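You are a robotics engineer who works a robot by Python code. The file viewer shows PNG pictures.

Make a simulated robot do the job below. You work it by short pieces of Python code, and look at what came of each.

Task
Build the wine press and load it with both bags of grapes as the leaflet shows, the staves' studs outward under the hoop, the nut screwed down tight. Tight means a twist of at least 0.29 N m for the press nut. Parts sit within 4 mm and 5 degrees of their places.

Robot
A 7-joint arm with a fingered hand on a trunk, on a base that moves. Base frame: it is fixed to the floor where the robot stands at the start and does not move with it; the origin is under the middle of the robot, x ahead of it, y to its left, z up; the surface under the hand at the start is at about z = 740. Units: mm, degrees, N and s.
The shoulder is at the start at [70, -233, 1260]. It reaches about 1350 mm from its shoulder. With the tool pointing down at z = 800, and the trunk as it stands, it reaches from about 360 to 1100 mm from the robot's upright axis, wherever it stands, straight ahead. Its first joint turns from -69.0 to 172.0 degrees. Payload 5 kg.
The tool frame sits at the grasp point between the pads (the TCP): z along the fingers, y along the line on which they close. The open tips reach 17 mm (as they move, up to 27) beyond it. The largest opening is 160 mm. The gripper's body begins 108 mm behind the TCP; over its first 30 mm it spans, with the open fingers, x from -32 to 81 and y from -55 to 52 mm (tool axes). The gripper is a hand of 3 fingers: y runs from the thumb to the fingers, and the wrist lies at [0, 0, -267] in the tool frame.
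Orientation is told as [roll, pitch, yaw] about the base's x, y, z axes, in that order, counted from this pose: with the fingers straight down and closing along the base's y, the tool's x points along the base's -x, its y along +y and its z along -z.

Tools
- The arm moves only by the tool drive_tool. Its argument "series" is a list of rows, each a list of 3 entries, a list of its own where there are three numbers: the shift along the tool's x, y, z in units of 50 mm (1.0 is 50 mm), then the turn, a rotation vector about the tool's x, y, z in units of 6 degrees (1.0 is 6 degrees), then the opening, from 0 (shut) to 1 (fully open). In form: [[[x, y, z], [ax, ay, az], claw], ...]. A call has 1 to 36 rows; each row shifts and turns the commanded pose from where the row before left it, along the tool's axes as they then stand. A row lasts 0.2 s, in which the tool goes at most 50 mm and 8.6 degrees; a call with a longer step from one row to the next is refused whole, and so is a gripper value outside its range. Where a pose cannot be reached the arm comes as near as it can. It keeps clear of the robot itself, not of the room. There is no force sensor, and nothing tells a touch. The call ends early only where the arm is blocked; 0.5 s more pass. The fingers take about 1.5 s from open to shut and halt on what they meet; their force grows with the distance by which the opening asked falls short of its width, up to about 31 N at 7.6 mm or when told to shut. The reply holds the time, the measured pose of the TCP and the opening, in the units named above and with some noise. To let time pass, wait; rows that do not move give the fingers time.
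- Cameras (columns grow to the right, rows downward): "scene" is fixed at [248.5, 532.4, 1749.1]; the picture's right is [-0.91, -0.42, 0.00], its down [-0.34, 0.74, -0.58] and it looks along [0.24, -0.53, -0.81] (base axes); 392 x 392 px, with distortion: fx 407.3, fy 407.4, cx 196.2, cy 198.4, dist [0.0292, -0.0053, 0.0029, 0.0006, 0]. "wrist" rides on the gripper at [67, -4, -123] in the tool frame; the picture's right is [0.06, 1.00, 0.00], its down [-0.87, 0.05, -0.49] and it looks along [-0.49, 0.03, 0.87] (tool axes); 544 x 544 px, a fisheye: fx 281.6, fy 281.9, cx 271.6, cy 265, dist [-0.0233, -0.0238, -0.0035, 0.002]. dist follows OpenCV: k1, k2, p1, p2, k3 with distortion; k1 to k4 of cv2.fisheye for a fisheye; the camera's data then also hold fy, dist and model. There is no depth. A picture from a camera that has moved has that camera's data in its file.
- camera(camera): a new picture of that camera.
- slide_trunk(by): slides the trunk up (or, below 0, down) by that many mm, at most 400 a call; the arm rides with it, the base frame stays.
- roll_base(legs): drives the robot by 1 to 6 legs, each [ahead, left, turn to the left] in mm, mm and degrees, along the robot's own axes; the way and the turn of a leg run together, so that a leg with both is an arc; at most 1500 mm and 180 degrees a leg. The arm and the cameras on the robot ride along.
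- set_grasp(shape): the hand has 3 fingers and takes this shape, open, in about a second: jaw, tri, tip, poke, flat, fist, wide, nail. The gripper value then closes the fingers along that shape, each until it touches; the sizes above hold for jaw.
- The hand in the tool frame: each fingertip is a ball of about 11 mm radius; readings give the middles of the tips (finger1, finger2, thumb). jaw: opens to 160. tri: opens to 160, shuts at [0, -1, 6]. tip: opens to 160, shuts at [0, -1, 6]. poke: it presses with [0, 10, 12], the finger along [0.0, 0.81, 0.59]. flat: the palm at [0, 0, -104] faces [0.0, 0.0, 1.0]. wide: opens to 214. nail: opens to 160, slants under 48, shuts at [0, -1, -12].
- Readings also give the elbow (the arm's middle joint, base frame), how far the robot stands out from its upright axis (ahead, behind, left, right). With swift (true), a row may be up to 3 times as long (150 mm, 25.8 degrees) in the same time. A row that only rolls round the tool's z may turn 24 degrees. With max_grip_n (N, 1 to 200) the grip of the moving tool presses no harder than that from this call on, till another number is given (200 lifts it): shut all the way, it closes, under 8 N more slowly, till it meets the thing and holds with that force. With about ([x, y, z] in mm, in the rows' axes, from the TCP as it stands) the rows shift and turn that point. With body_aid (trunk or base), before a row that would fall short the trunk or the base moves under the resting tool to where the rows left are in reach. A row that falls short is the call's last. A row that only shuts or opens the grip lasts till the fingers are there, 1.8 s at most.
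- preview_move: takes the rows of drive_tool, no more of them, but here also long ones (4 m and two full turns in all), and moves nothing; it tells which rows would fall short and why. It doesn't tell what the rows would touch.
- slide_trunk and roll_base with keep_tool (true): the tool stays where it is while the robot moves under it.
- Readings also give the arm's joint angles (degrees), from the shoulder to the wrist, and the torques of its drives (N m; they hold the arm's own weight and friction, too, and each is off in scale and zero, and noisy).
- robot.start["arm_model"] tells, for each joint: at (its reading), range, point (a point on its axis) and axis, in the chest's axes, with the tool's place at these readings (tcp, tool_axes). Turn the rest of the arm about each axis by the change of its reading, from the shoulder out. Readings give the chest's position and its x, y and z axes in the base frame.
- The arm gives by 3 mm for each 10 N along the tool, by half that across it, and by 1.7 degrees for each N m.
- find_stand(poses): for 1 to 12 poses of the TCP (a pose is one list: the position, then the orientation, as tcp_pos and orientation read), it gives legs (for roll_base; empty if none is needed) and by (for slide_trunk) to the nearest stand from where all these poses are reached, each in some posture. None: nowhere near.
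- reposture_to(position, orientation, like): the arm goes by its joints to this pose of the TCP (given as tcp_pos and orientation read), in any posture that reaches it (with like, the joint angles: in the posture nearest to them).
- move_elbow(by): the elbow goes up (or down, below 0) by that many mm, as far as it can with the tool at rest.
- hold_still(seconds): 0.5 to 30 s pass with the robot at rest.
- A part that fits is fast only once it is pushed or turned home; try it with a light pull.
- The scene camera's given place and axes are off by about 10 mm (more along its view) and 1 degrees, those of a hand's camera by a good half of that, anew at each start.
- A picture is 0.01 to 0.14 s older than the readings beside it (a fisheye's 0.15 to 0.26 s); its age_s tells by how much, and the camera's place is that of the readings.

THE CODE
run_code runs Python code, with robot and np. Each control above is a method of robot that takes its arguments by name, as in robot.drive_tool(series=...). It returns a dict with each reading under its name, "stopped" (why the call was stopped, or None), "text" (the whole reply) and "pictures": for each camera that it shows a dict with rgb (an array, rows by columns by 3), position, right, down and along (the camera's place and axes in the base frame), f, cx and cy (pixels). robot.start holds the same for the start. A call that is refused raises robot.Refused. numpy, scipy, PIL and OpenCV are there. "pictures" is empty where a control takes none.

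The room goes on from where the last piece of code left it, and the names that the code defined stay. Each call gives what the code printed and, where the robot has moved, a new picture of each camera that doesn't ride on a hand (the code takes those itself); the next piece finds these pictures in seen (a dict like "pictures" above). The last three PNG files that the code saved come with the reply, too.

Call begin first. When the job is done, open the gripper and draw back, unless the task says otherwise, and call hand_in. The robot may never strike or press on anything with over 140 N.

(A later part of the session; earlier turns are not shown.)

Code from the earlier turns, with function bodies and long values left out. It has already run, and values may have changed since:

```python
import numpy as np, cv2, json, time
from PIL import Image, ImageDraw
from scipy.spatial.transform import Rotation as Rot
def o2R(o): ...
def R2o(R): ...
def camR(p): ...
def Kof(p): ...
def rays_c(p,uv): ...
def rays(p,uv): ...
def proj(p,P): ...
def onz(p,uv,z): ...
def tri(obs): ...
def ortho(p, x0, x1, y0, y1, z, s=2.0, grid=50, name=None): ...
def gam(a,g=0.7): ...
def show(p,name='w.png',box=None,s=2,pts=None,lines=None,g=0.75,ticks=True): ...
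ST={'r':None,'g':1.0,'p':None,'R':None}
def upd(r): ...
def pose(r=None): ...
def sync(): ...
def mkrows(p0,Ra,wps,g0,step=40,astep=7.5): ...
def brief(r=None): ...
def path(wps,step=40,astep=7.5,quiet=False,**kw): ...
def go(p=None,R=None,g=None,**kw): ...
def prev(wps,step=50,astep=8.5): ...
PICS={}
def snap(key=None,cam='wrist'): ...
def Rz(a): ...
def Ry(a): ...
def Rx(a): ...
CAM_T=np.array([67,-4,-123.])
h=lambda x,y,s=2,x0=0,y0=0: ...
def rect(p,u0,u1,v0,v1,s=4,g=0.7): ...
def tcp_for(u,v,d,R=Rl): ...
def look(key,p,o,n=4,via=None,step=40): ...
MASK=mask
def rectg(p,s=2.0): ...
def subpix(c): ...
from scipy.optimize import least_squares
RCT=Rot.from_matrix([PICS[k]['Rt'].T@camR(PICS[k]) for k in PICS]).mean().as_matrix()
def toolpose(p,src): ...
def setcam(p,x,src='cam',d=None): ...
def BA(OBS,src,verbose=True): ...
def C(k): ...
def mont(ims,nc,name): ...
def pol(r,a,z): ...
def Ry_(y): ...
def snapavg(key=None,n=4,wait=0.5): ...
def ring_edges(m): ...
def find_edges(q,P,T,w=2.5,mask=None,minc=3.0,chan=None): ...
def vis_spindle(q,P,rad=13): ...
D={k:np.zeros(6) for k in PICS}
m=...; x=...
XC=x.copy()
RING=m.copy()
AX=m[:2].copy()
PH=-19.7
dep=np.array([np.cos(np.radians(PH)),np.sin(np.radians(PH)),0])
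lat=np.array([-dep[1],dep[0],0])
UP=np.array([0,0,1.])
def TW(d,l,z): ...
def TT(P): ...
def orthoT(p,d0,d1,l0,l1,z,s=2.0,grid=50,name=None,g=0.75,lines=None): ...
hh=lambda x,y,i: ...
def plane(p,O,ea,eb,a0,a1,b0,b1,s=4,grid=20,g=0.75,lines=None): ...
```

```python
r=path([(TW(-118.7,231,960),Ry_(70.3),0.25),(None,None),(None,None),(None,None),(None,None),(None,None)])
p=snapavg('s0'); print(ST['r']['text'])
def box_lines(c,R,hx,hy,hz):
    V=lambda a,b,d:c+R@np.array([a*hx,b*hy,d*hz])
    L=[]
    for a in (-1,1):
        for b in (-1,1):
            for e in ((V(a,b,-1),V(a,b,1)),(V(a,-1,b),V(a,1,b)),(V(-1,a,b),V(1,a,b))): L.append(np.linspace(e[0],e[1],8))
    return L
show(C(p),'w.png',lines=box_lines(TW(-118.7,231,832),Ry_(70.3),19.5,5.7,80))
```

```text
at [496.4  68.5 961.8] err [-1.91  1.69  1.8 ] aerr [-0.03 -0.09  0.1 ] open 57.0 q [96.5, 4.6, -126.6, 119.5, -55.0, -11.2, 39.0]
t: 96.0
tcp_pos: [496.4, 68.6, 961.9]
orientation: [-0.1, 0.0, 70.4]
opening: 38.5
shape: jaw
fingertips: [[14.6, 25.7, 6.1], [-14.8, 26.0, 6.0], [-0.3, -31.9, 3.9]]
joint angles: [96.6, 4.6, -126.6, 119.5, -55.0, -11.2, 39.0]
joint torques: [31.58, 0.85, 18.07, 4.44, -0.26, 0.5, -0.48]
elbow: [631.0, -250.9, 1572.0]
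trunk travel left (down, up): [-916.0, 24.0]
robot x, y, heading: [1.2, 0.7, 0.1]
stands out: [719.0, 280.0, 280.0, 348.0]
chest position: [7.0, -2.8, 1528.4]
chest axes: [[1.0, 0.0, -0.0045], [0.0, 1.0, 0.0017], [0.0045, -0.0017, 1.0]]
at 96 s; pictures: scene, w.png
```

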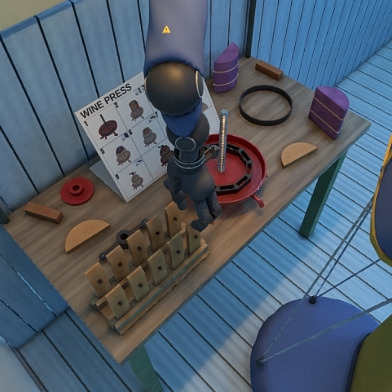

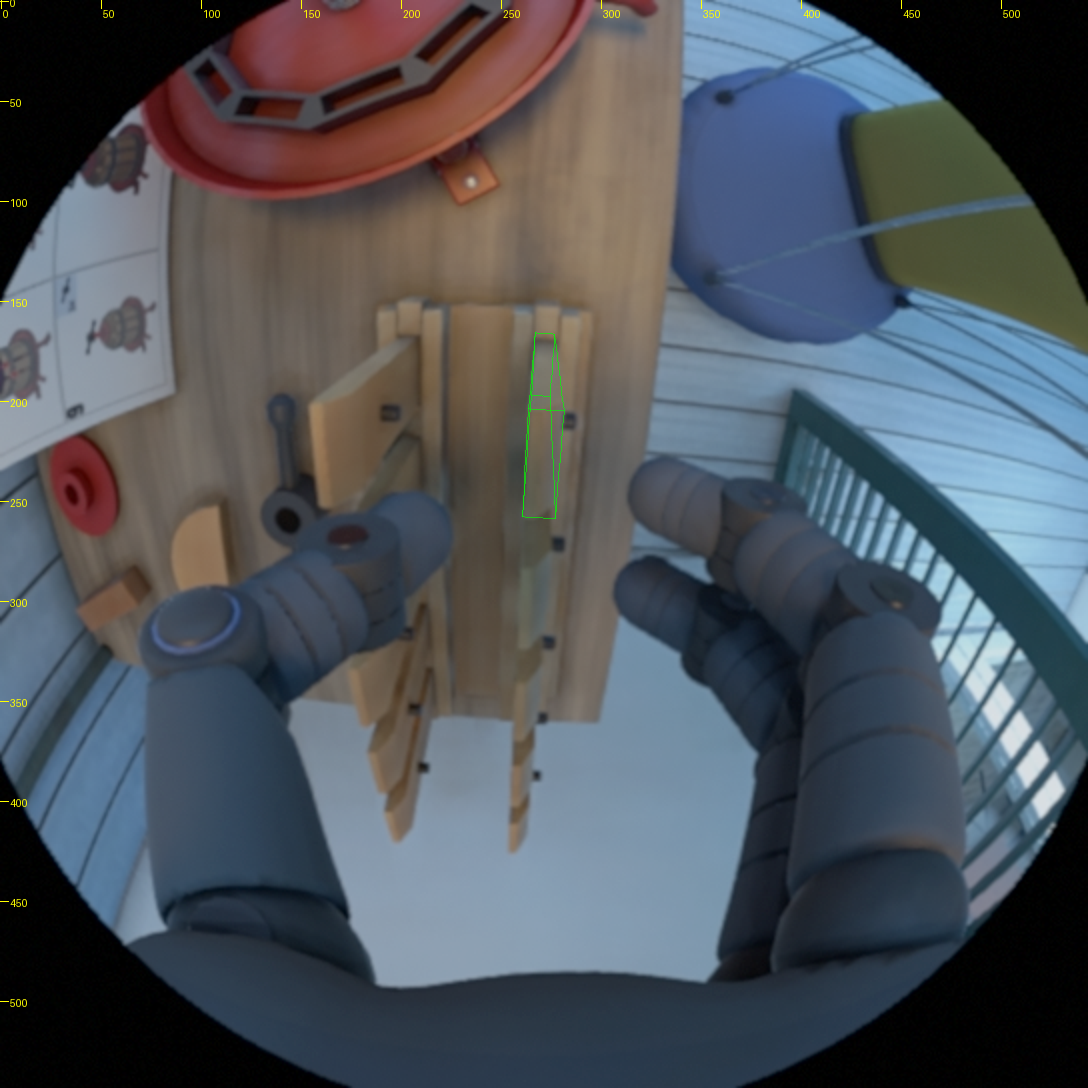

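```python
def toolcam(p):
    q=dict(p); Rc=Rot.from_rotvec(XC[3:6],degrees=True).as_matrix()@RCT
    q['position']=CAM_T+XC[:3]; q['right'],q['down'],q['along']=Rc.T; return q
q=toolcam(p)
def onx(q,uv,x):
    d=rays(q,uv); t=(x-q['position'][0])/d[:,0]; return q['position']+d*t[:,None]
print(onx(q,[h(143,620),h(160,900),h(200,585),h(300,545),h(410,491),h(452,535),h(290,700)],0))
print(onx(q,[h(940,610),h(965,850),h(880,565),h(800,490),h(665,457),h(630,495),h(790,640)],15))
print(proj(q,np.array(ST['r']['fingertips']))*2)
mont([plane(q,np.array([0,0,0.]),np.array([0,1.,0]),np.array([0,0,-1.]),-100,100,-30,120,s=5,grid=10),plane(q,np.array([15,0,0.]),np.array([0,1.,0]),np.array([0,0,-1.]),-100,100,-30,120,s=5,grid=10)],1,'m.png')
```

```text
[[   0.    -92.4   -44.57]
 [   0.    -55.19 -106.15]
 [   0.    -83.74  -28.54]
 [   0.    -63.8    -6.89]
 [   0.    -41.15   28.19]
 [   0.    -24.52    2.82]
 [   0.    -46.27  -59.98]]
[[  15.     86.1   -45.8 ]
 [  15.     55.97 -103.23]
 [  15.     78.35  -27.28]
 [  15.     73.12   13.38]
 [  15.     34.82   30.08]
 [  15.     19.97    1.31]
 [  15.     41.7   -54.24]]
[[647.89 488.87]
 [633.13 583.72]
 [424.14 531.46]]
at 96 s; pictures: m.png
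```

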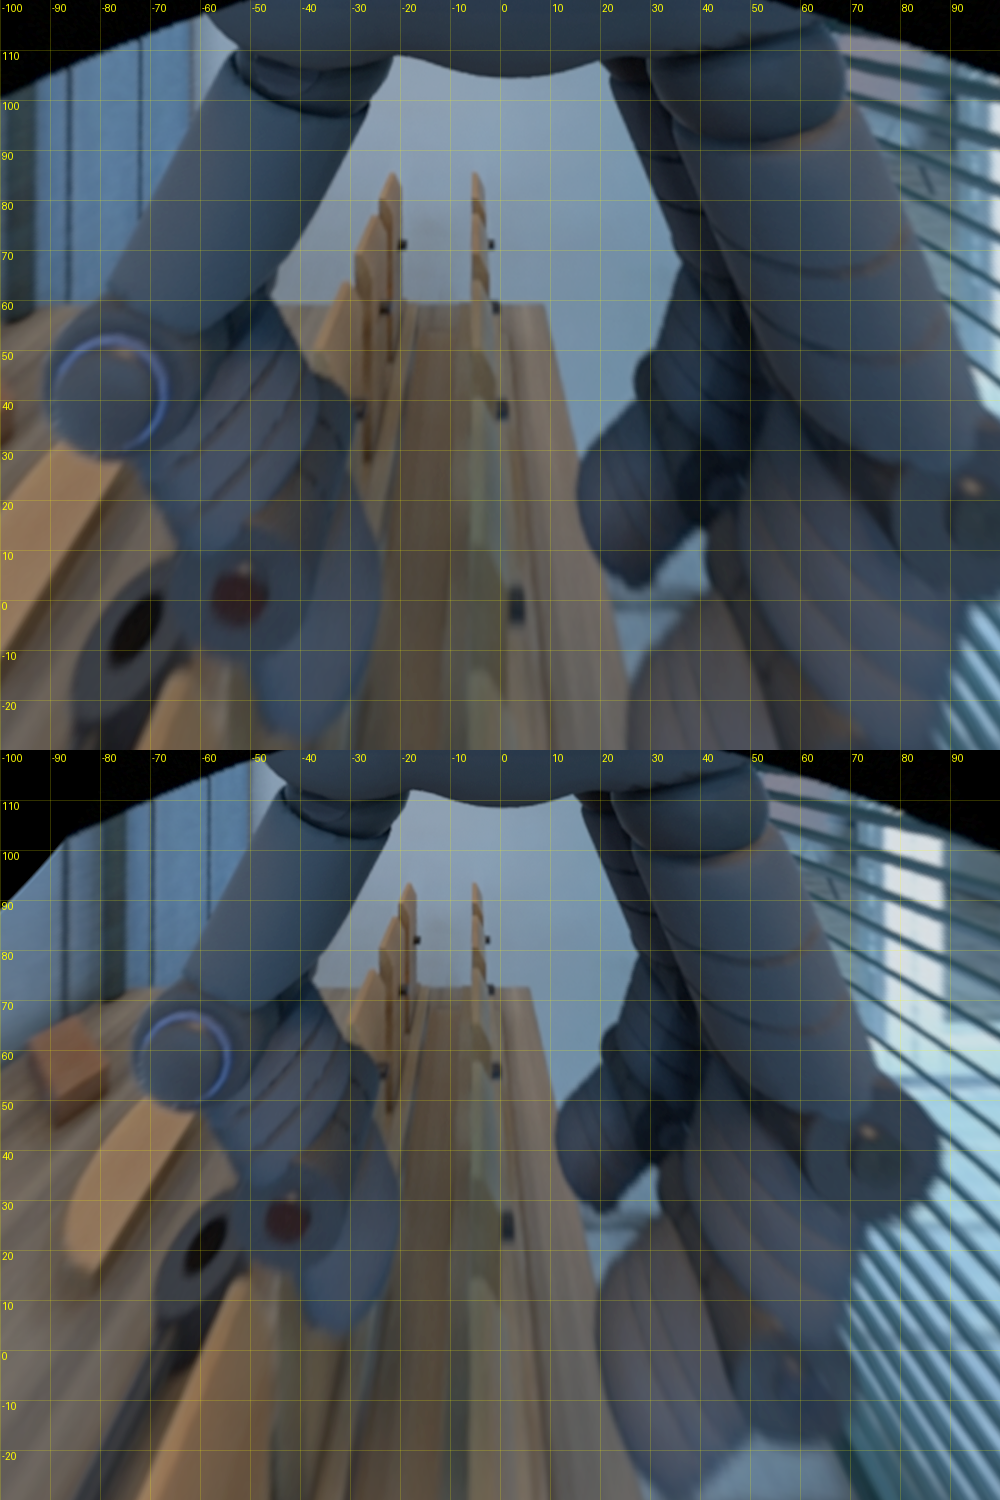

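```python
print('left wall foot',TT(onz(C('r1'),[hh(605,180,0),hh(611,65,0)],0)),TT(onz(C('r2'),[hh(1370,160,1),hh(1375,45,1),hh(1340,370,1),hh(1420,545,1)],0)))
print('table',TT(onz(C('r2'),[hh(1370,174,1),hh(1288,580,1),hh(1100,575,1)],740)))
print('w0',TT(onz(C('w0'),[h(598,490),h(780,125),h(560,478)],0)))
X,e=tri([(C('a1'),h(603,972)),(C('c1'),(272,470))]); 
print(TT(tri([(C('r2'),hh(1282,580,1)),(C('r1'),hh(565,578,0))])[0]))
show(C('w0'),'w.png',lines=[np.linspace(TW(-300,l,z),TW(400,l,z),30) for l in (600,) for z in (0,740,1200)])
```

```text
left wall foot [[-266.63  797.08    0.  ]
 [-650.87  800.26    0.  ]] [[-286.71  799.88    0.  ]
 [-661.58  798.91    0.  ]
 [ 336.73  802.31    0.  ]
 [1145.54 1380.42    0.  ]]
table [[-190.52  546.39  740.  ]
 [ 347.06  546.    740.  ]
 [ 361.19  264.12  740.  ]]
w0 [[ 372.46  792.41    0.  ]
 [-658.65  792.59    0.  ]
 [ 380.45  693.12    0.  ]]
[347.32 536.8  740.92]
at 96 s; pictures: w.png
```

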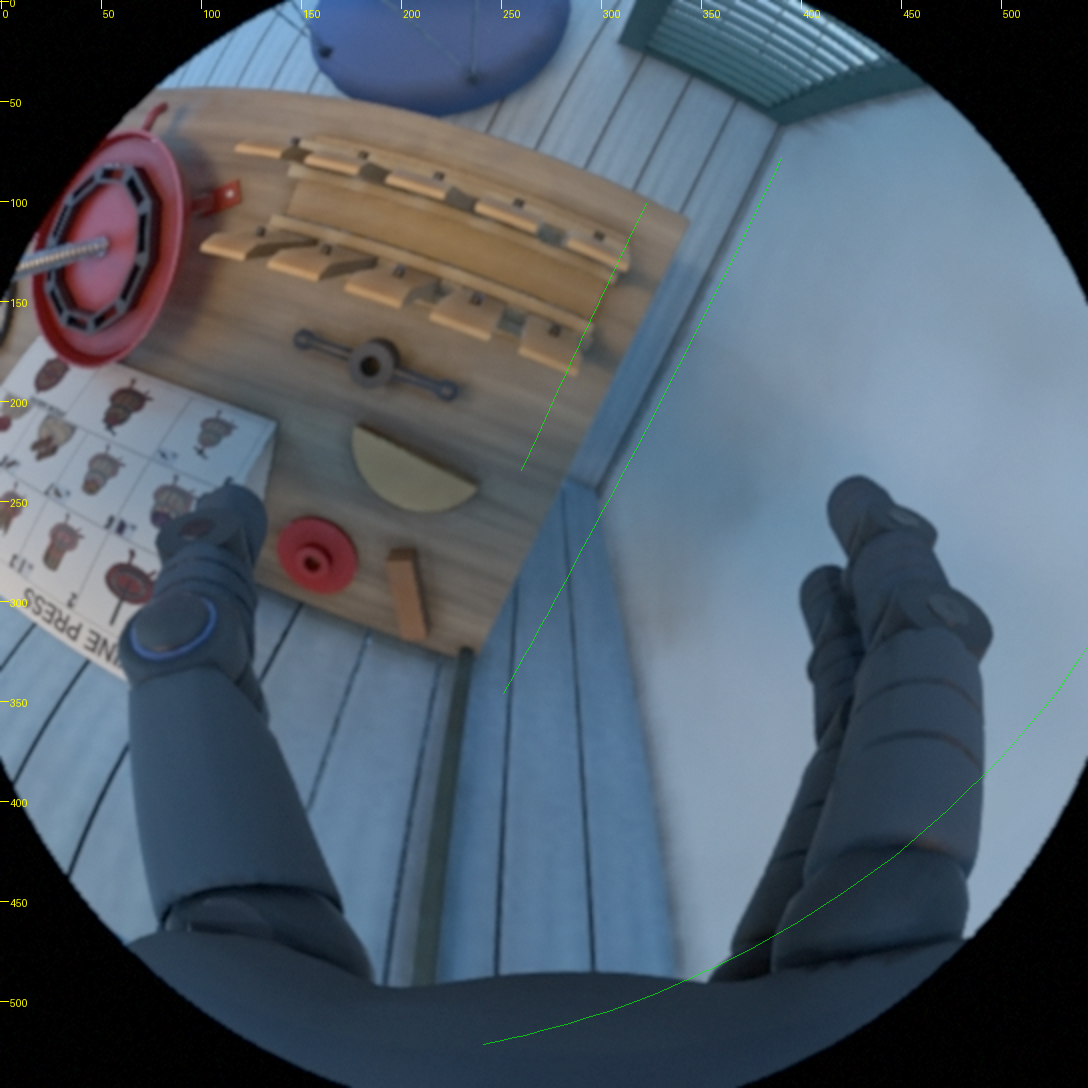

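```python
ST['yaw']=70.3
def yway(p1,y1,g=None,step=40,p0=None,y0=None):
    p0=ST['p'] if p0 is None else np.array(p0,float); y0=ST['yaw'] if y0 is None else y0
    n=max(1,int(np.ceil(abs(y1-y0)/90)))
    return [(p0+(np.array(p1,float)-p0)*(i+1)/n,Ry_(y0+(y1-y0)*(i+1)/n),g,step) for i in range(n)]
def goy(p1,y1=None,g=None,step=40,**kw):
    y1=ST['yaw'] if y1 is None else y1
    r=path(yway(p1,y1,g,step),**kw); ST['yaw']=y1; return r
def grip(g,wait=0.5,**kw):
    r=upd(robot.drive_tool(series=[[[0,0,0],[0,0,0],g]],**kw)); ST['g']=g
    if wait: r=upd(robot.hold_still(seconds=wait))
    print('open',r['opening'],r['fingertips'],r['stopped']); return r
goy(TW(-118.7,231,960),250.3,0.2)
p=snapavg('s1')
I1=orthoT(C(p),-140,-20,190,320,912.5,s=6,grid=10)
goy(TW(-118.7,231,886),step=15)
p=snapavg('s2'); print(ST['r']['fingertips'])
I1.save('m.png')
show(C(p),'w.png',box=(150,120,400,370),s=4,lines=box_lines(TW(-118.7,231,832),Ry_(70.3),19.5,5.7,80))
```

```text
at [499.1  68.7 960.8] err [0.79 1.89 0.8 ] aerr [ 0.28 -0.1   0.  ] open 32.4 q [97.4, 3.9, -128.2, 119.3, -52.9, -11.0, -140.9]
at [496.8  67.5 888.8] err [-1.51  0.69  2.8 ] aerr [ 0.32 -0.01 -0.3 ] open 32.4 q [91.1, 2.8, -131.5, 114.0, -50.7, -14.8, -144.7]
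[[14.6, 25.7, 6.1], [-14.8, 26.0, 6.0], [-0.2, -28.2, 4.7]]
at 104 s; pictures: scene, m.png, w.png
```

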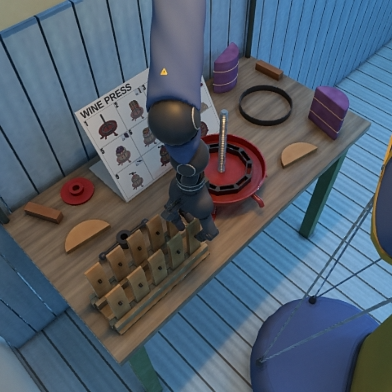

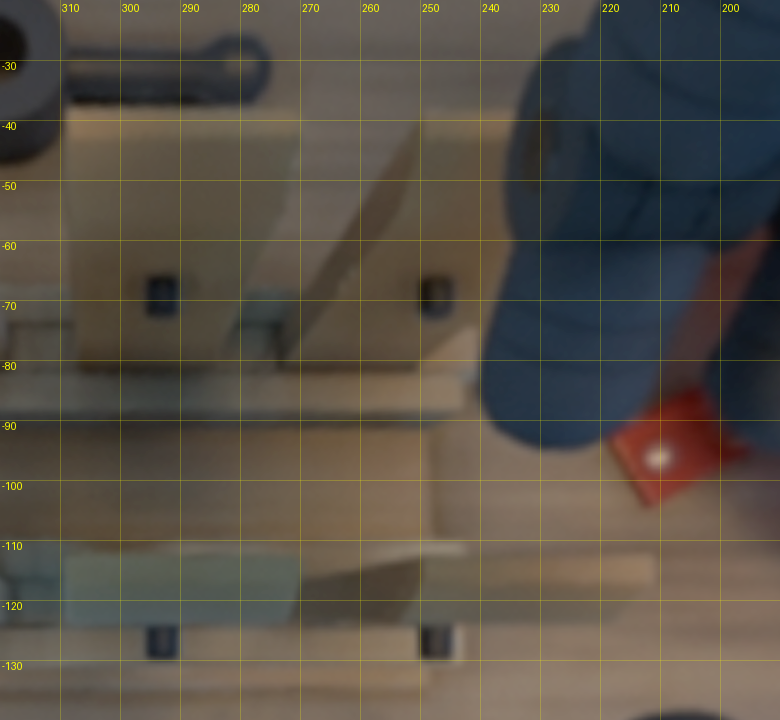

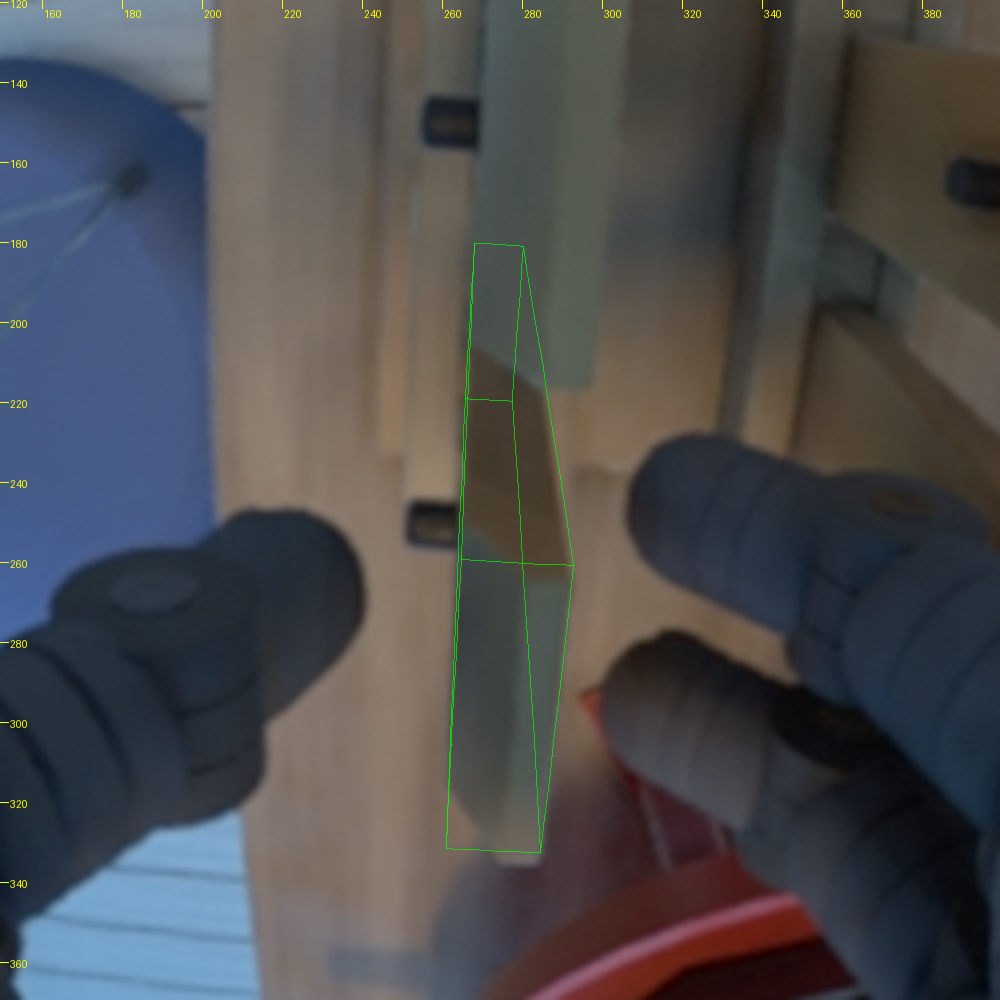

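```python
grip(0,max_grip_n=20)
p=snapavg('s3'); I1=show(C(p),None,box=(200,140,350,370),s=4.5,lines=box_lines(TW(-118.7,231,832),Ry_(70.3),19.5,5.7,80))
path([(TW(-118.7,231,925),None,None,8),(TW(-118.7,231,1060),None,None,30)])
p=snapavg('s4'); print(ST['r']['fingertips'],ST['r']['opening'])
I2=show(toolcam(p),None,box=(200,140,350,370),s=4.5,lines=box_lines(np.array([0,0,54.]),np.eye(3),19.5,5.7,80))
mont([I1,I2],2,'m.png')
```

```text
open 9.2 [[15.1, 15.2, 5.7], [-14.4, 15.2, 5.6], [0.1, -13.4, 3.5]] None
at [ 497.7   69.  1062.1] err [-0.61  2.19  2.1 ] aerr [ 0.38 -0.14 -0.3 ] open 9.2 q [105.2, 5.8, -122.6, 124.7, -55.9, -4.3, -136.9]
[[15.1, 15.2, 5.7], [-14.4, 15.2, 5.6], [0.1, -13.4, 3.5]] 9.2
at 109 s; pictures: scene, m.png
```

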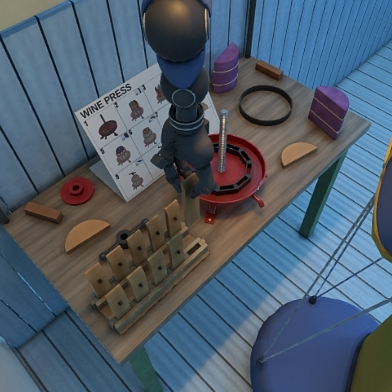

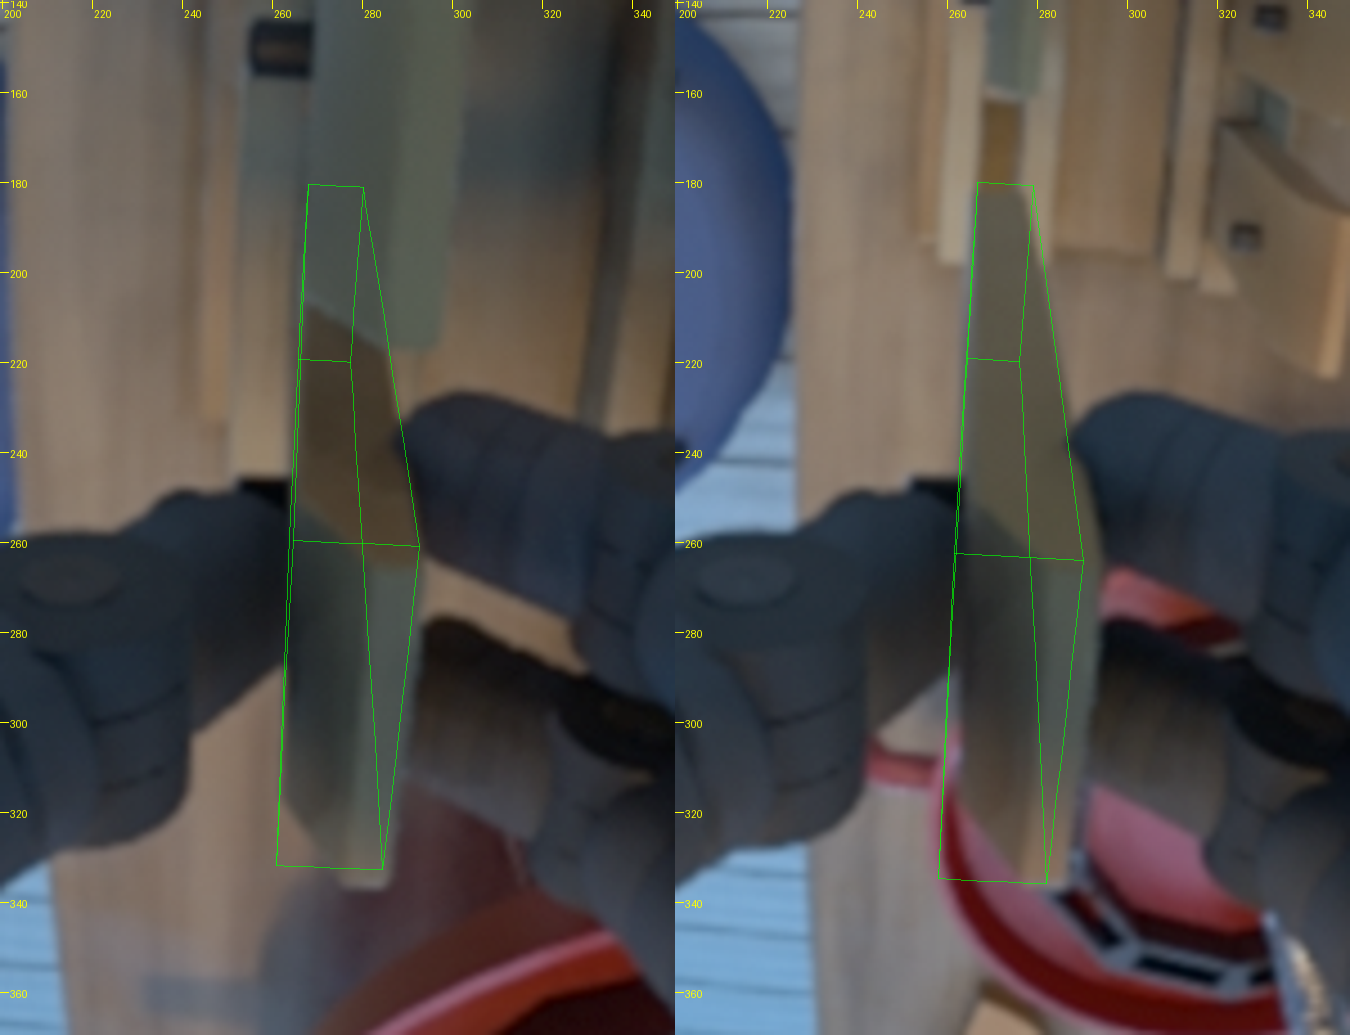

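```python
def carry_wps(phi,z=1115,r=79,y1=None):
    y1=phi+90 if y1 is None else y1
    p=ST['p'].copy(); a0=np.degrees(np.arctan2(p[1]-AX[1],p[0]-AX[0])); y0=ST['yaw']
    pts=[np.array([p[0],p[1],z])]
    n=max(1,int(np.ceil(abs(phi-a0)/20)))
    pts+=[pol(r+(30 if phi<90 else 10)*(1-i/n),a0+(phi-a0)*i/n,z) for i in range(0,n+1)]
    s=np.r_[0,np.cumsum([np.linalg.norm(b-a) for a,b in zip(pts[:-1],pts[1:])])]; s/=s[-1]
    w=[(pts[0],Ry_(y0))]
    for i in range(1,len(pts)): w+=yway(pts[i],y0+(y1-y0)*s[i],None,35,pts[i-1],y0+(y1-y0)*s[i-1])
    return w,y1
for phi,y1 in ((232.3,-37.7),(196.3,-73.7),(160.3,250.3)):
    w,_=carry_wps(phi,y1=y1); prev(w+[(pol(79,phi,940),None)])
phi=52.3
w,y1=carry_wps(phi); path(w); ST['yaw']=y1
goy(pol(79,phi,978),step=25)
p=snapavg('i0')
def ring_lines(m):
    cx,cy,z,ph,ri,ro,si,so,hl=m; L=[]
    for k in range(10):
        a=np.radians(ph+36*k); n=np.array([np.cos(a),np.sin(a),0]); t=np.array([-np.sin(a),np.cos(a),0]); c=np.array([cx,cy,z])
        L.append([c+si*n-hl*t,c+si*n+hl*t,c+so*n+hl*t,c+so*n-hl*t,c+si*n-hl*t])
    return L
show(C(p),'w.png',lines=ring_lines(RING)); show(C(p),'m.png',box=(230,140,330,260),s=9,lines=ring_lines(RING))
```

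```text
every row is in reach
fingertips at the last pose, as now bent (base frame): [[480.0, -231.0, 936.0], [504.0, -249.0, 936.0], [475.0, -262.0, 938.0]]
every row is in reach
fingertips at the last pose, as now bent (base frame): [[466.0, -193.0, 936.0], [474.0, -221.0, 936.0], [443.0, -215.0, 938.0]]
every row is in reach
fingertips at the last pose, as now bent (base frame): [[476.0, -154.0, 936.0], [466.0, -182.0, 936.0], [445.0, -158.0, 938.0]]
at [ 578.9 -126.3 1116.9] err [-1.61  1.88  1.9 ] aerr [ 0.26  0.18 -0.  ] open 9.2 q [110.1, 31.0, -123.6, 127.6, -61.7, 0.2, -50.7]
at [ 580.7 -124.   979.8] err [0.19 4.18 1.8 ] aerr [0.12 0.16 0.1 ] open 9.2 q [95.5, 29.8, -125.1, 120.3, -59.3, -11.6, -56.5]
at 116 s; pictures: scene, w.png, m.png
```

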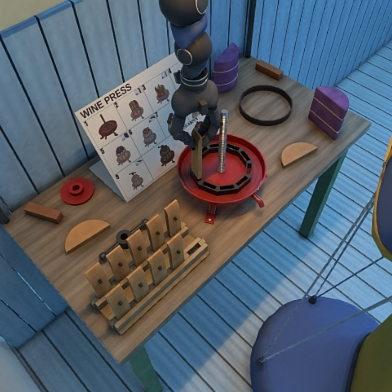

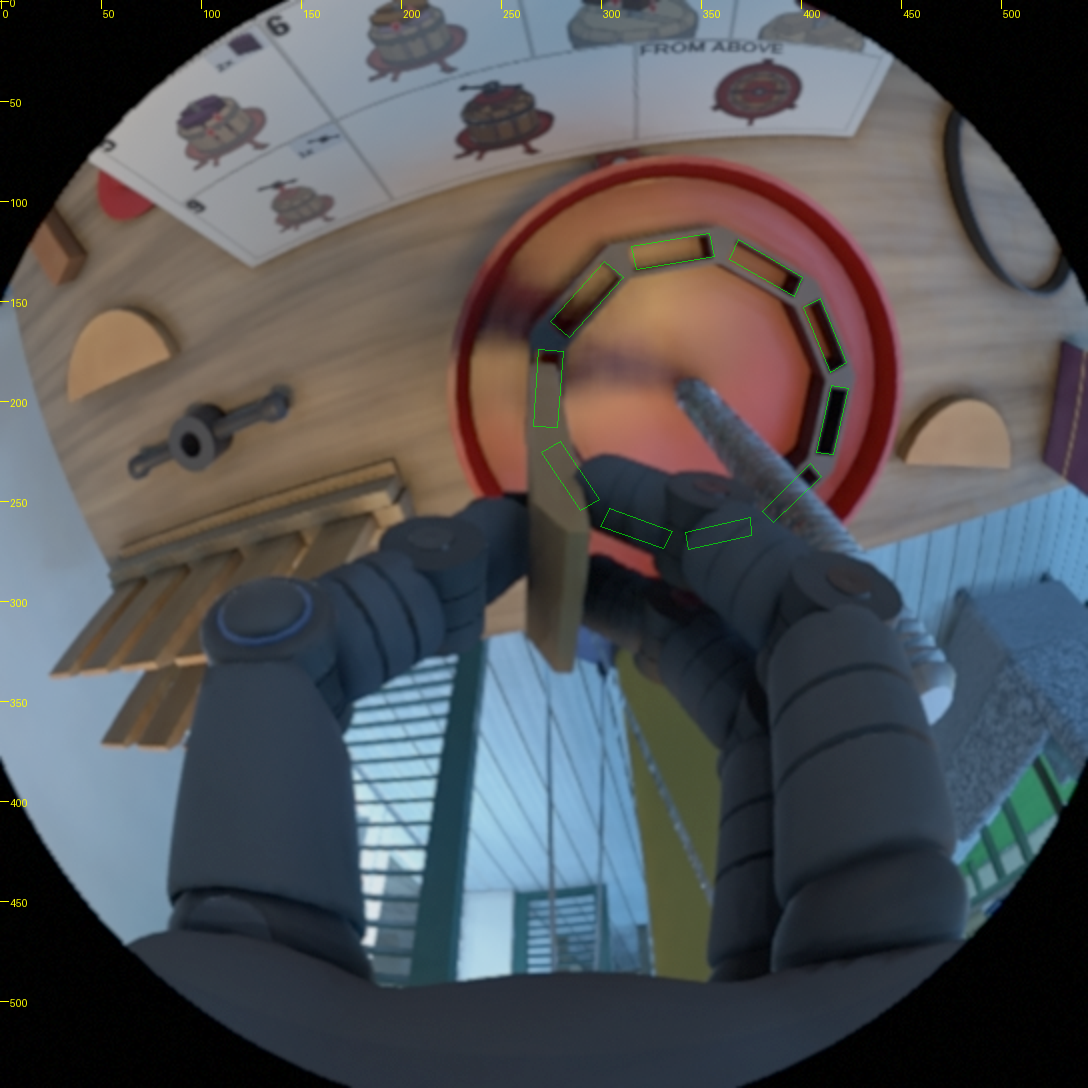

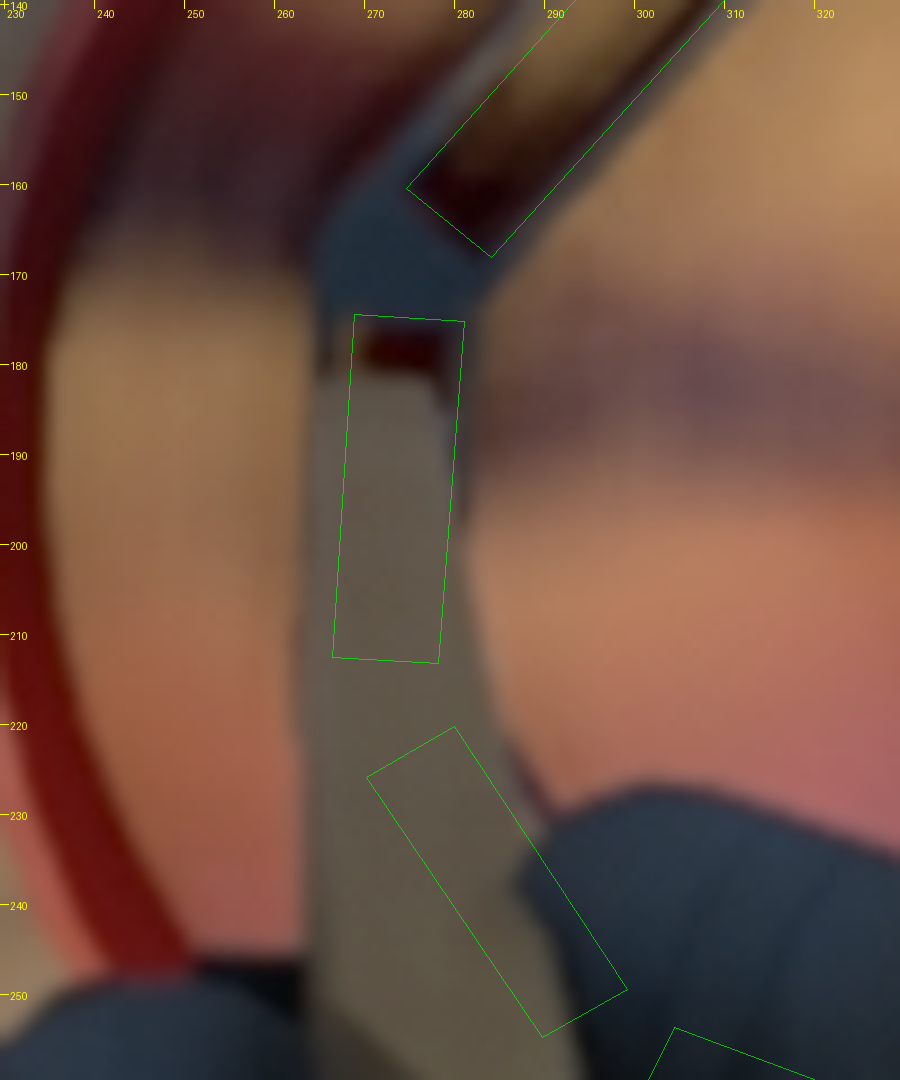

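```python
def linimg(q,g=2.2): return (q['rgb']/255.)**g*1000
for gm in (1.0,2.2):
  for kk in (['d%d'%i for i in range(6)],['c%d'%i for i in range(1,7)]):
    mm=RING.copy(); out=[]
    for it in range(3):
        P,T,E=ring_edges(mm); EO={}
        for k in kk:
            q=setcam(PICS[k],XC,'mix',D[k]); e,n,ok,g=find_edges(q,P,T,1.5,MASK,0.5,chan=linimg(q,gm)); ok&=vis_spindle(q,P); EO[k]=(e[ok],n[ok],ok,q)
        f=lambda v:np.concatenate([np.sum((proj(o[3],ring_edges(v)[0][o[2]])-o[0])*o[1],1) for o in EO.values()]+[[(v[2]-829.7)*5]])
        s=least_squares(f,mm,loss='soft_l1',f_scale=0.4); mm=s.x
    print(gm,kk[0],mm,np.median(np.abs(s.fun)))
mont([show(C('r5'),None,box=(200,150,350,230),s=7),show(C('r2'),None,box=(80,120,230,200),s=7)],1,'m.png')
```

```text
1.0 d0 [ 532.18 -190.68  829.76  -19.69   69.56   88.48   73.24   84.95   19.66] 0.19148694920379378
1.0 c1 [ 532.32 -190.83  829.68  -19.77   68.77   88.31   72.46   84.85   19.72] 0.4942821978449846
2.2 d0 [ 532.12 -190.68  829.94  -19.7    69.73   88.24   72.7    85.48   20.24] 0.14562925451890277
2.2 c1 [ 531.65 -190.39  829.69  -19.66   68.57   88.93   72.39   86.35   20.23] 0.5475243338971485
at 116 s; pictures: m.png
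```

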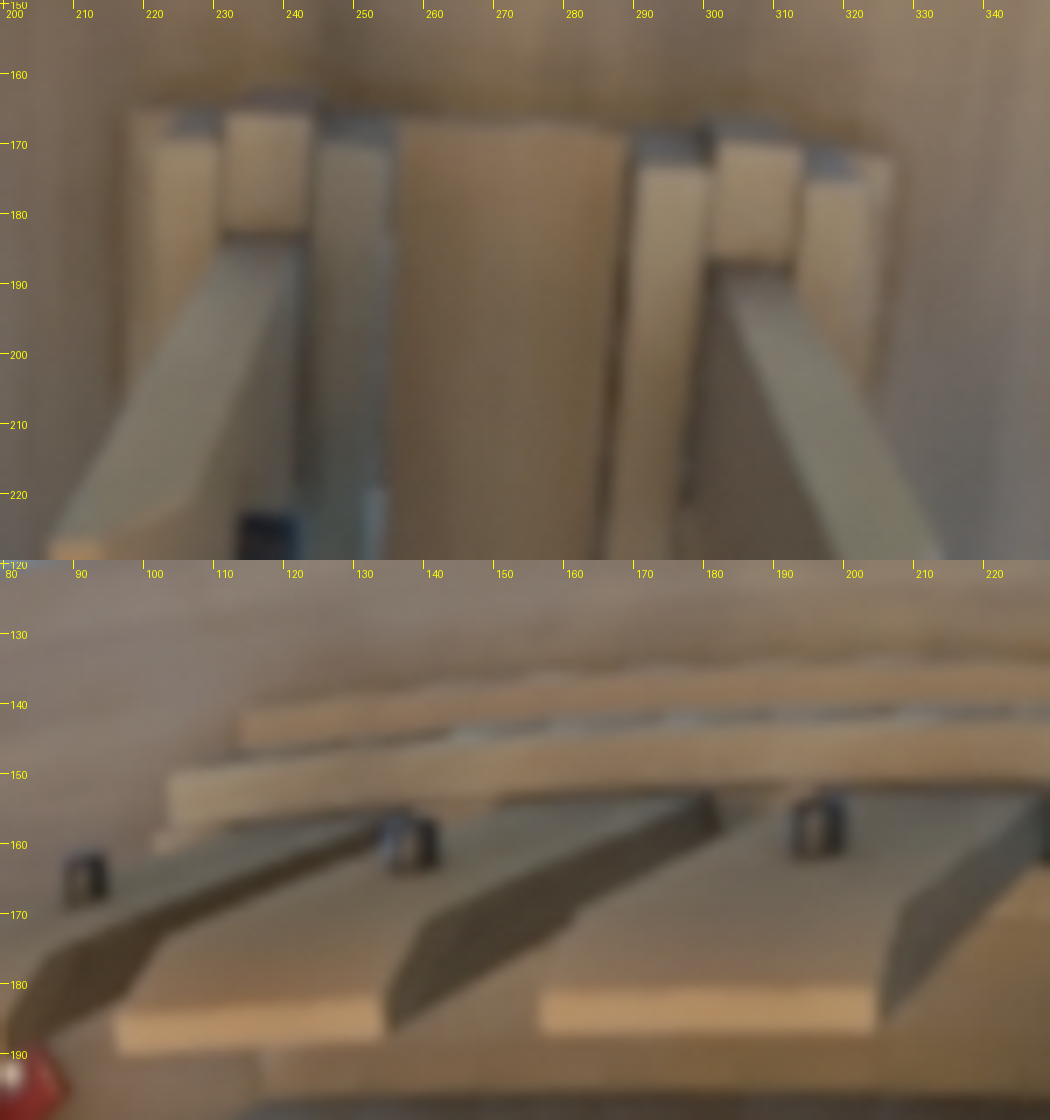

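```python
RING=np.array([532.12,-190.68,829.9,-19.7,69.73,88.24,72.7,85.48,20.24]); AX=RING[:2].copy()
X,e=tri([(C('r5'),(326.8,171.8)),(C('r2'),(113.7,141))]); print('rack plate',TT(X),e)
X,e=tri([(C('r5'),(324,175.5)),(C('r2'),(103.3,150))]); print('rack rail',TT(X),e)
# pan floor: inner foot of the ring wall
def floor_edges(z):
    P,T,E=ring_edges(RING); s=E==0; P=P[s].copy(); P[:,2]=z; return P,T[s]
for z0 in (804,808):
    z=z0
    for it in range(3):
        EO=[]
        for k in ['d%d'%i for i in range(6)]:
            q=setcam(PICS[k],XC,'mix',D[k]); P,T=floor_edges(z); e,n,ok,g=find_edges(q,P,T,2.5,MASK,2,chan=linimg(q)); ok&=vis_spindle(q,P)&(((P[:,:2]-AX)@(q['position'][:2]-AX))<0); EO.append((e[ok],n[ok],ok,q))
        s=least_squares(lambda v:np.concatenate([np.sum((proj(o[3],floor_edges(v[0])[0][o[2]])-o[0])*o[1],1) for o in EO]),[z],loss='soft_l1',f_scale=0.4); z=s.x[0]
    print('floor',z,np.median(np.abs(s.fun)))
q=toolcam(PICS['i0']); img=linimg(q)
for row in (183,186,190,200,210,220):
    pr=img[row,258:290].sum(-1); print(row,np.round(pr).astype(int))
print(np.round(img[170:190,268:277].sum(-1).mean(1)))
```

```text
rack plate [-145.5   195.45  749.83] [0.5, 0.5]
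rack rail [-136.5   195.29  779.53] [0.4, 0.4]
floor 807.4198398115852 0.08690274783729404
floor 807.4198378571615 0.0869632479379776
183 [296 289 285 277 251 192 133  99  95 102 103 103 101 101  97 102 101 101  95  70  28  16  25  34  41  51  60  70  74  75  82  86]
186 [297 287 279 270 246 183 130 121 121 119 119 118 117 121 118 118 114 117 119 118 100  73  54  44  45  52  58  62  70  74  82  84]
190 [279 273 266 261 238 170 133 140 141 130 127 127 131 132 134 129 132 137 138 144 138  95  51  40  53  69  78  87  97 112 118 127]
200 [265 249 244 232 202 141 115 129 135 129 123 124 122 124 127 127 128 131 134 139 135 139 143 181 261 339 367 377 377 381 389 393]
210 [339 331 313 263 177 134 138 145 139 135 126 123 122 121 127 130 126 128 132 132 132 134 128 131 169 271 403 457 475 473 473 478]
220 [361 366 360 303 220 160 144 136 137 132 129 128 123 126 124 126 123 123 125 126 126 126 125 128 125 131 150 199 258 308 340 353]
[ 23.  23.  23.  22.  23.  22.  19.  16.  14.  13.  16.  33.  69. 100. 112. 114. 118. 123. 127. 130.]
at 116 s; pictures: none, as the robot has not moved
```

```python
SL=162.; SW=19.4; STK=5.6; ZF=807.7
def circ(c,r,n=72,a0=0,a1=360):
    a=np.radians(np.linspace(a0,a1,n,endpoint=(a1-a0<360))); return np.array(c)+r*np.c_[np.cos(a),np.sin(a),0*a],np.c_[-np.sin(a),np.cos(a),0*a]
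v=np.array([124,826.])
for w in (5,3,2):
    EO=[]
    for k in ['d%d'%i for i in range(6)]+['c%d'%i for i in range(1,7)]:
        q=setcam(PICS[k],XC,'mix',D[k]); P,T=circ([*AX,v[1]],v[0]); L=linimg(q); ch=100*(L[...,0]-L[...,1])/(L[...,0]+L[...,1]+5)
        e,n,ok,g=find_edges(q,P,T,w,MASK,2,chan=ch); ok&=vis_spindle(q,P); EO.append((e[ok],n[ok],ok,q))
    s=least_squares(lambda v:np.concatenate([np.sum((proj(o[3],circ([*AX,v[1]],v[0])[0][o[2]])-o[0])*o[1],1) for o in EO]),v,loss='soft_l1',f_scale=0.4); v=s.x; print('rim',v,np.median(np.abs(s.fun)))
RIM=v.copy()
def stave_edges(v,zt):
    xb,yb,xt,yt=v; zb=zt+SL; P=[];T=[];E=[]
    c=lambda z:np.array([xt+(xb-xt)*(z-zt)/SL,yt+(yb-yt)*(z-zt)/SL,z])
    for z in np.linspace(40,zb-14,12):
        P.append(c(z)+[SW,-STK,0]); T.append([0,0,1.]); E.append(0)
        P.append(c(z)+[SW,STK,0]); T.append([0,0,1.]); E.append(1)
    for y in (-2.5,-1,0.5,2): P.append(c(zb)+[SW,y,0]); T.append([0,1.,0]); E.append(2)
    for y in (2.5,3.2,4): P.append(c(zt)+[-SW,y,0]); T.append([0,1.,0]); E.append(3)
    for x in np.linspace(-17,17,9): P.append(c(zt)+[x,STK,0]); T.append([1.,0,0]); E.append(4)
    return np.array(P),np.array(T),np.array(E)
def fit_stave(p,zt=-25.5,v0=(0,-0.5,0,1.2)):
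    q=toolcam(p); L=np.sqrt(linimg(q)+20)*10; L=linimg(q); v=np.array(v0,float)
    for w in (3.5,2,1.5):
        P,T,E=stave_edges(v,zt); e,n,ok,g=find_edges(q,P,T,w,None,1.5,chan=L)
        f=lambda u:np.r_[np.sum((proj(q,stave_edges(u,zt)[0])-e)*n,1)[ok],(u-v0)*0.03]
        s=least_squares(f,v,loss='cauchy',f_scale=0.5); v=s.x
    r=np.sum((proj(q,stave_edges(v,zt)[0])-e)*n,1)
    print('stave xb,yb,xt,yt',v,'res',[ (int((ok&(E==i)).sum()),round(float(np.median(r[ok&(E==i)])),2)) if (ok&(E==i)).any() else None for i in range(5)])
    return v
def hit_box(o,P,c,R,hs):
    o2=R.T@(o-c); d=(P-o)@R; d=np.where(np.abs(d)<1e-9,1e-9,d); t0=(-hs-o2)/d; t1=(hs-o2)/d
    tn=np.minimum(t0,t1).max(1); tf=np.maximum(t0,t1).min(1); return (tn<tf)&(tf>0)&(tn<1)
PLACED=[]
MASKC=np.zeros((544,544),np.uint8); cv2.circle(MASKC,(272,265),285,255,-1); MASKC[243:]=0; MASKC[222:,280:385]=0
def fit_ring(p,phi=None,held=True,mask=None,verbose=True):
    mask=MASKC.copy() if mask is None else mask
    if held: cv2.fillPoly(mask,[np.array([(260,178),(282,178),(292,240),(258,245)])],0)
    d=np.zeros(6); L=linimg(p); ch=100*(L[...,0]-L[...,1])/(L[...,0]+L[...,1]+5)
    P,T,E=ring_edges(RING); Pr,Tr=circ([*AX,RIM[1]],RIM[0])
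    def vis(q,P):
        ok=vis_spindle(q,P)
        for a in PLACED: ok&=~hit_box(q['position'],P,pol(79,a,889),Rz(a),np.array([9,23,84.]))
        return ok
    for w in (3,2,1.5):
        q=setcam(p,XC,'mix',d); e,n,ok,g=find_edges(q,P,T,w,mask,1.5,chan=L); ok&=vis(q,P)
        e2,n2,ok2,g2=find_edges(q,Pr,Tr,w,mask,2,chan=ch); ok2&=vis(q,Pr)
        def f(u):
            q=setcam(p,XC,'mix',u); return np.r_[np.sum((proj(q,P)-e)*n,1)[ok],np.sum((proj(q,Pr)-e2)*n2,1)[ok2]*0.7,u[:3]/1.5*0.5,u[3:]/0.1*0.5]
        s=least_squares(f,d,loss='cauchy',f_scale=0.4); d=s.x
    if verbose: print('ring d',d,'n',ok.sum(),ok2.sum(),'med',np.median(np.abs(s.fun)).round(2))
    t,R=toolpose(p,'mix'); return t+d[:3],Rot.from_rotvec(d[3:],degrees=True).as_matrix()@R,setcam(p,XC,'mix',d)
def stave_state(p,phi,zt=-25.5,name='m.png',v=None):
    if v is None: v=fit_stave(p,zt)
    t,R,q=fit_ring(p,phi)
    B=t+R@np.array([v[0],v[1],zt+SL]); Tp=t+R@np.array([v[2],v[3],zt]); n=pol(1,phi,0)-pol(0,phi,0); tg=np.cross(UP,n)
    c=pol(79.1,phi,829.9); eB=np.array([(B-c)@n,(B-c)@tg,B[2]-c[2]]); eT=np.array([(Tp-c)@n,(Tp-c)@tg,Tp[2]])
    print('foot rad,tan,h',eB,'top',eT,'true-cmd',t-ST['p'])
    if name:
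        Pm,_,_=stave_edges(v,zt); 
        show(q,name,box=(215,130,335,345),s=5,lines=ring_lines(RING),pts=t+Pm@R.T)
    return v,eB,eT,B,Tp
v,eB,eT,B,Tp=stave_state(PICS['i0'],phi)
```

```text
rim [124.47 831.18] 2.025024631837824
rim [124.74 831.29] 0.9433523005331981
rim [124.56 831.7 ] 0.6337066801967383
stave xb,yb,xt,yt [-1.67 -1.38 -1.    2.19] res [None, (11, -0.03), (4, -0.01), (3, -0.0), (9, -0.02)]
ring d [ 0.   -1.19 -0.32  0.04 -0.04 -0.02] n 110 29 med 0.18
foot rad,tan,h [ 2.45  3.58 10.28] top [  -1.64    2.65 1002.17] true-cmd [-0.97  1.62 -1.33]
at 116 s; pictures: m.png
```

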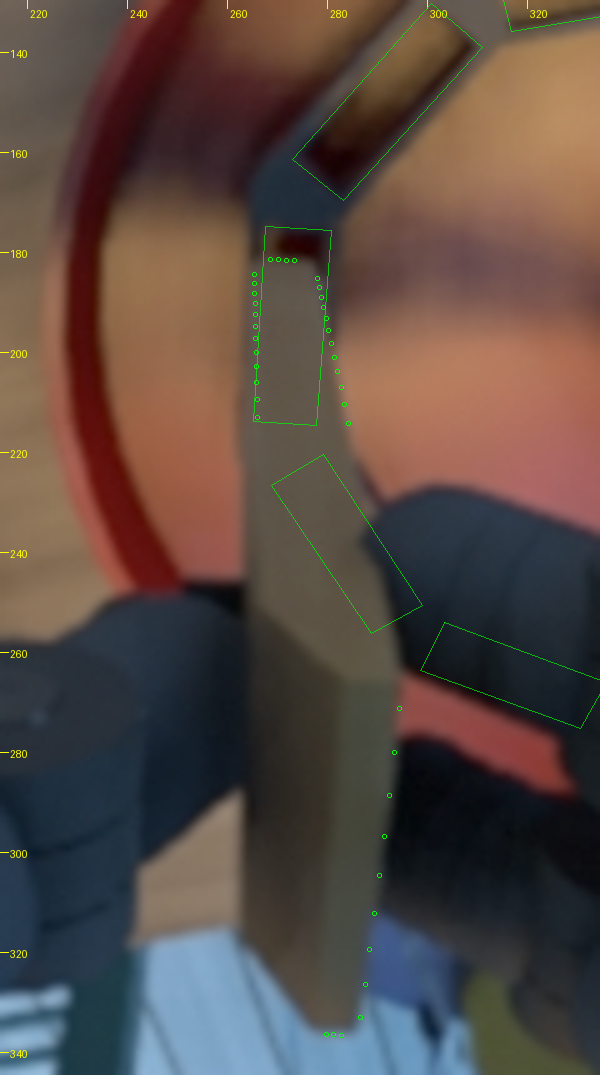

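```python
def correct(phi,eB,eT,B,Tp,h=6.0,tilt=True):
    n=pol(1,phi,0)-pol(0,phi,0); tg=np.cross(UP,n)
    a=(Tp-B)/np.linalg.norm(Tp-B); rv=np.cross(a,UP) if tilt else np.zeros(3)
    dR=Rot.from_rotvec(rv).as_matrix()
    foot=ST['p']+ST['R']@np.array([0,0,136.])
    foot2=foot-eB[0]*n-eB[1]*tg+(h-eB[2])*UP; R=dR@ST['R']
    go(foot2-R@np.array([0,0,136.]),R,step=8,quiet=True)
correct(phi,eB,eT,B,Tp)
p=snapavg('i1'); v,eB,eT,B,Tp=stave_state(p,phi)
if max(abs(eB[0]),abs(eB[1]))>0.4:
    correct(phi,eB,eT,B,Tp,4,False)
    p=snapavg('i2'); v,eB,eT,B,Tp=stave_state(p,phi)
show(p,'w.png',box=(250,160,300,210),s=16)
```

```text
stave xb,yb,xt,yt [-1.68 -1.4  -0.9   2.02] res [(11, 0.19), (12, -0.29), (4, -0.08), (3, -0.05), (9, -0.14)]
ring d [-0.71 -3.52  0.84  0.96 -0.44 -0.01] n 102 32 med 0.14
foot rad,tan,h [ 0.34 -0.51  8.63] top [  -2.41   -1.14 1000.54] true-cmd [-1.5  -0.63  1.36]
stave xb,yb,xt,yt [-1.84 -1.11 -0.89  1.94] res [(7, 0.29), (12, -0.17), (4, -0.0), (3, -0.04), (8, -0.06)]
ring d [-0.09 -4.34  2.01  1.57 -0.06 -0.02] n 105 35 med 0.15
foot rad,tan,h [-0.59 -0.42  4.8 ] top [ -3.7   -2.93 996.68] true-cmd [-0.46 -2.58  2.14]
at 118 s; pictures: scene, m.png, w.png
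```

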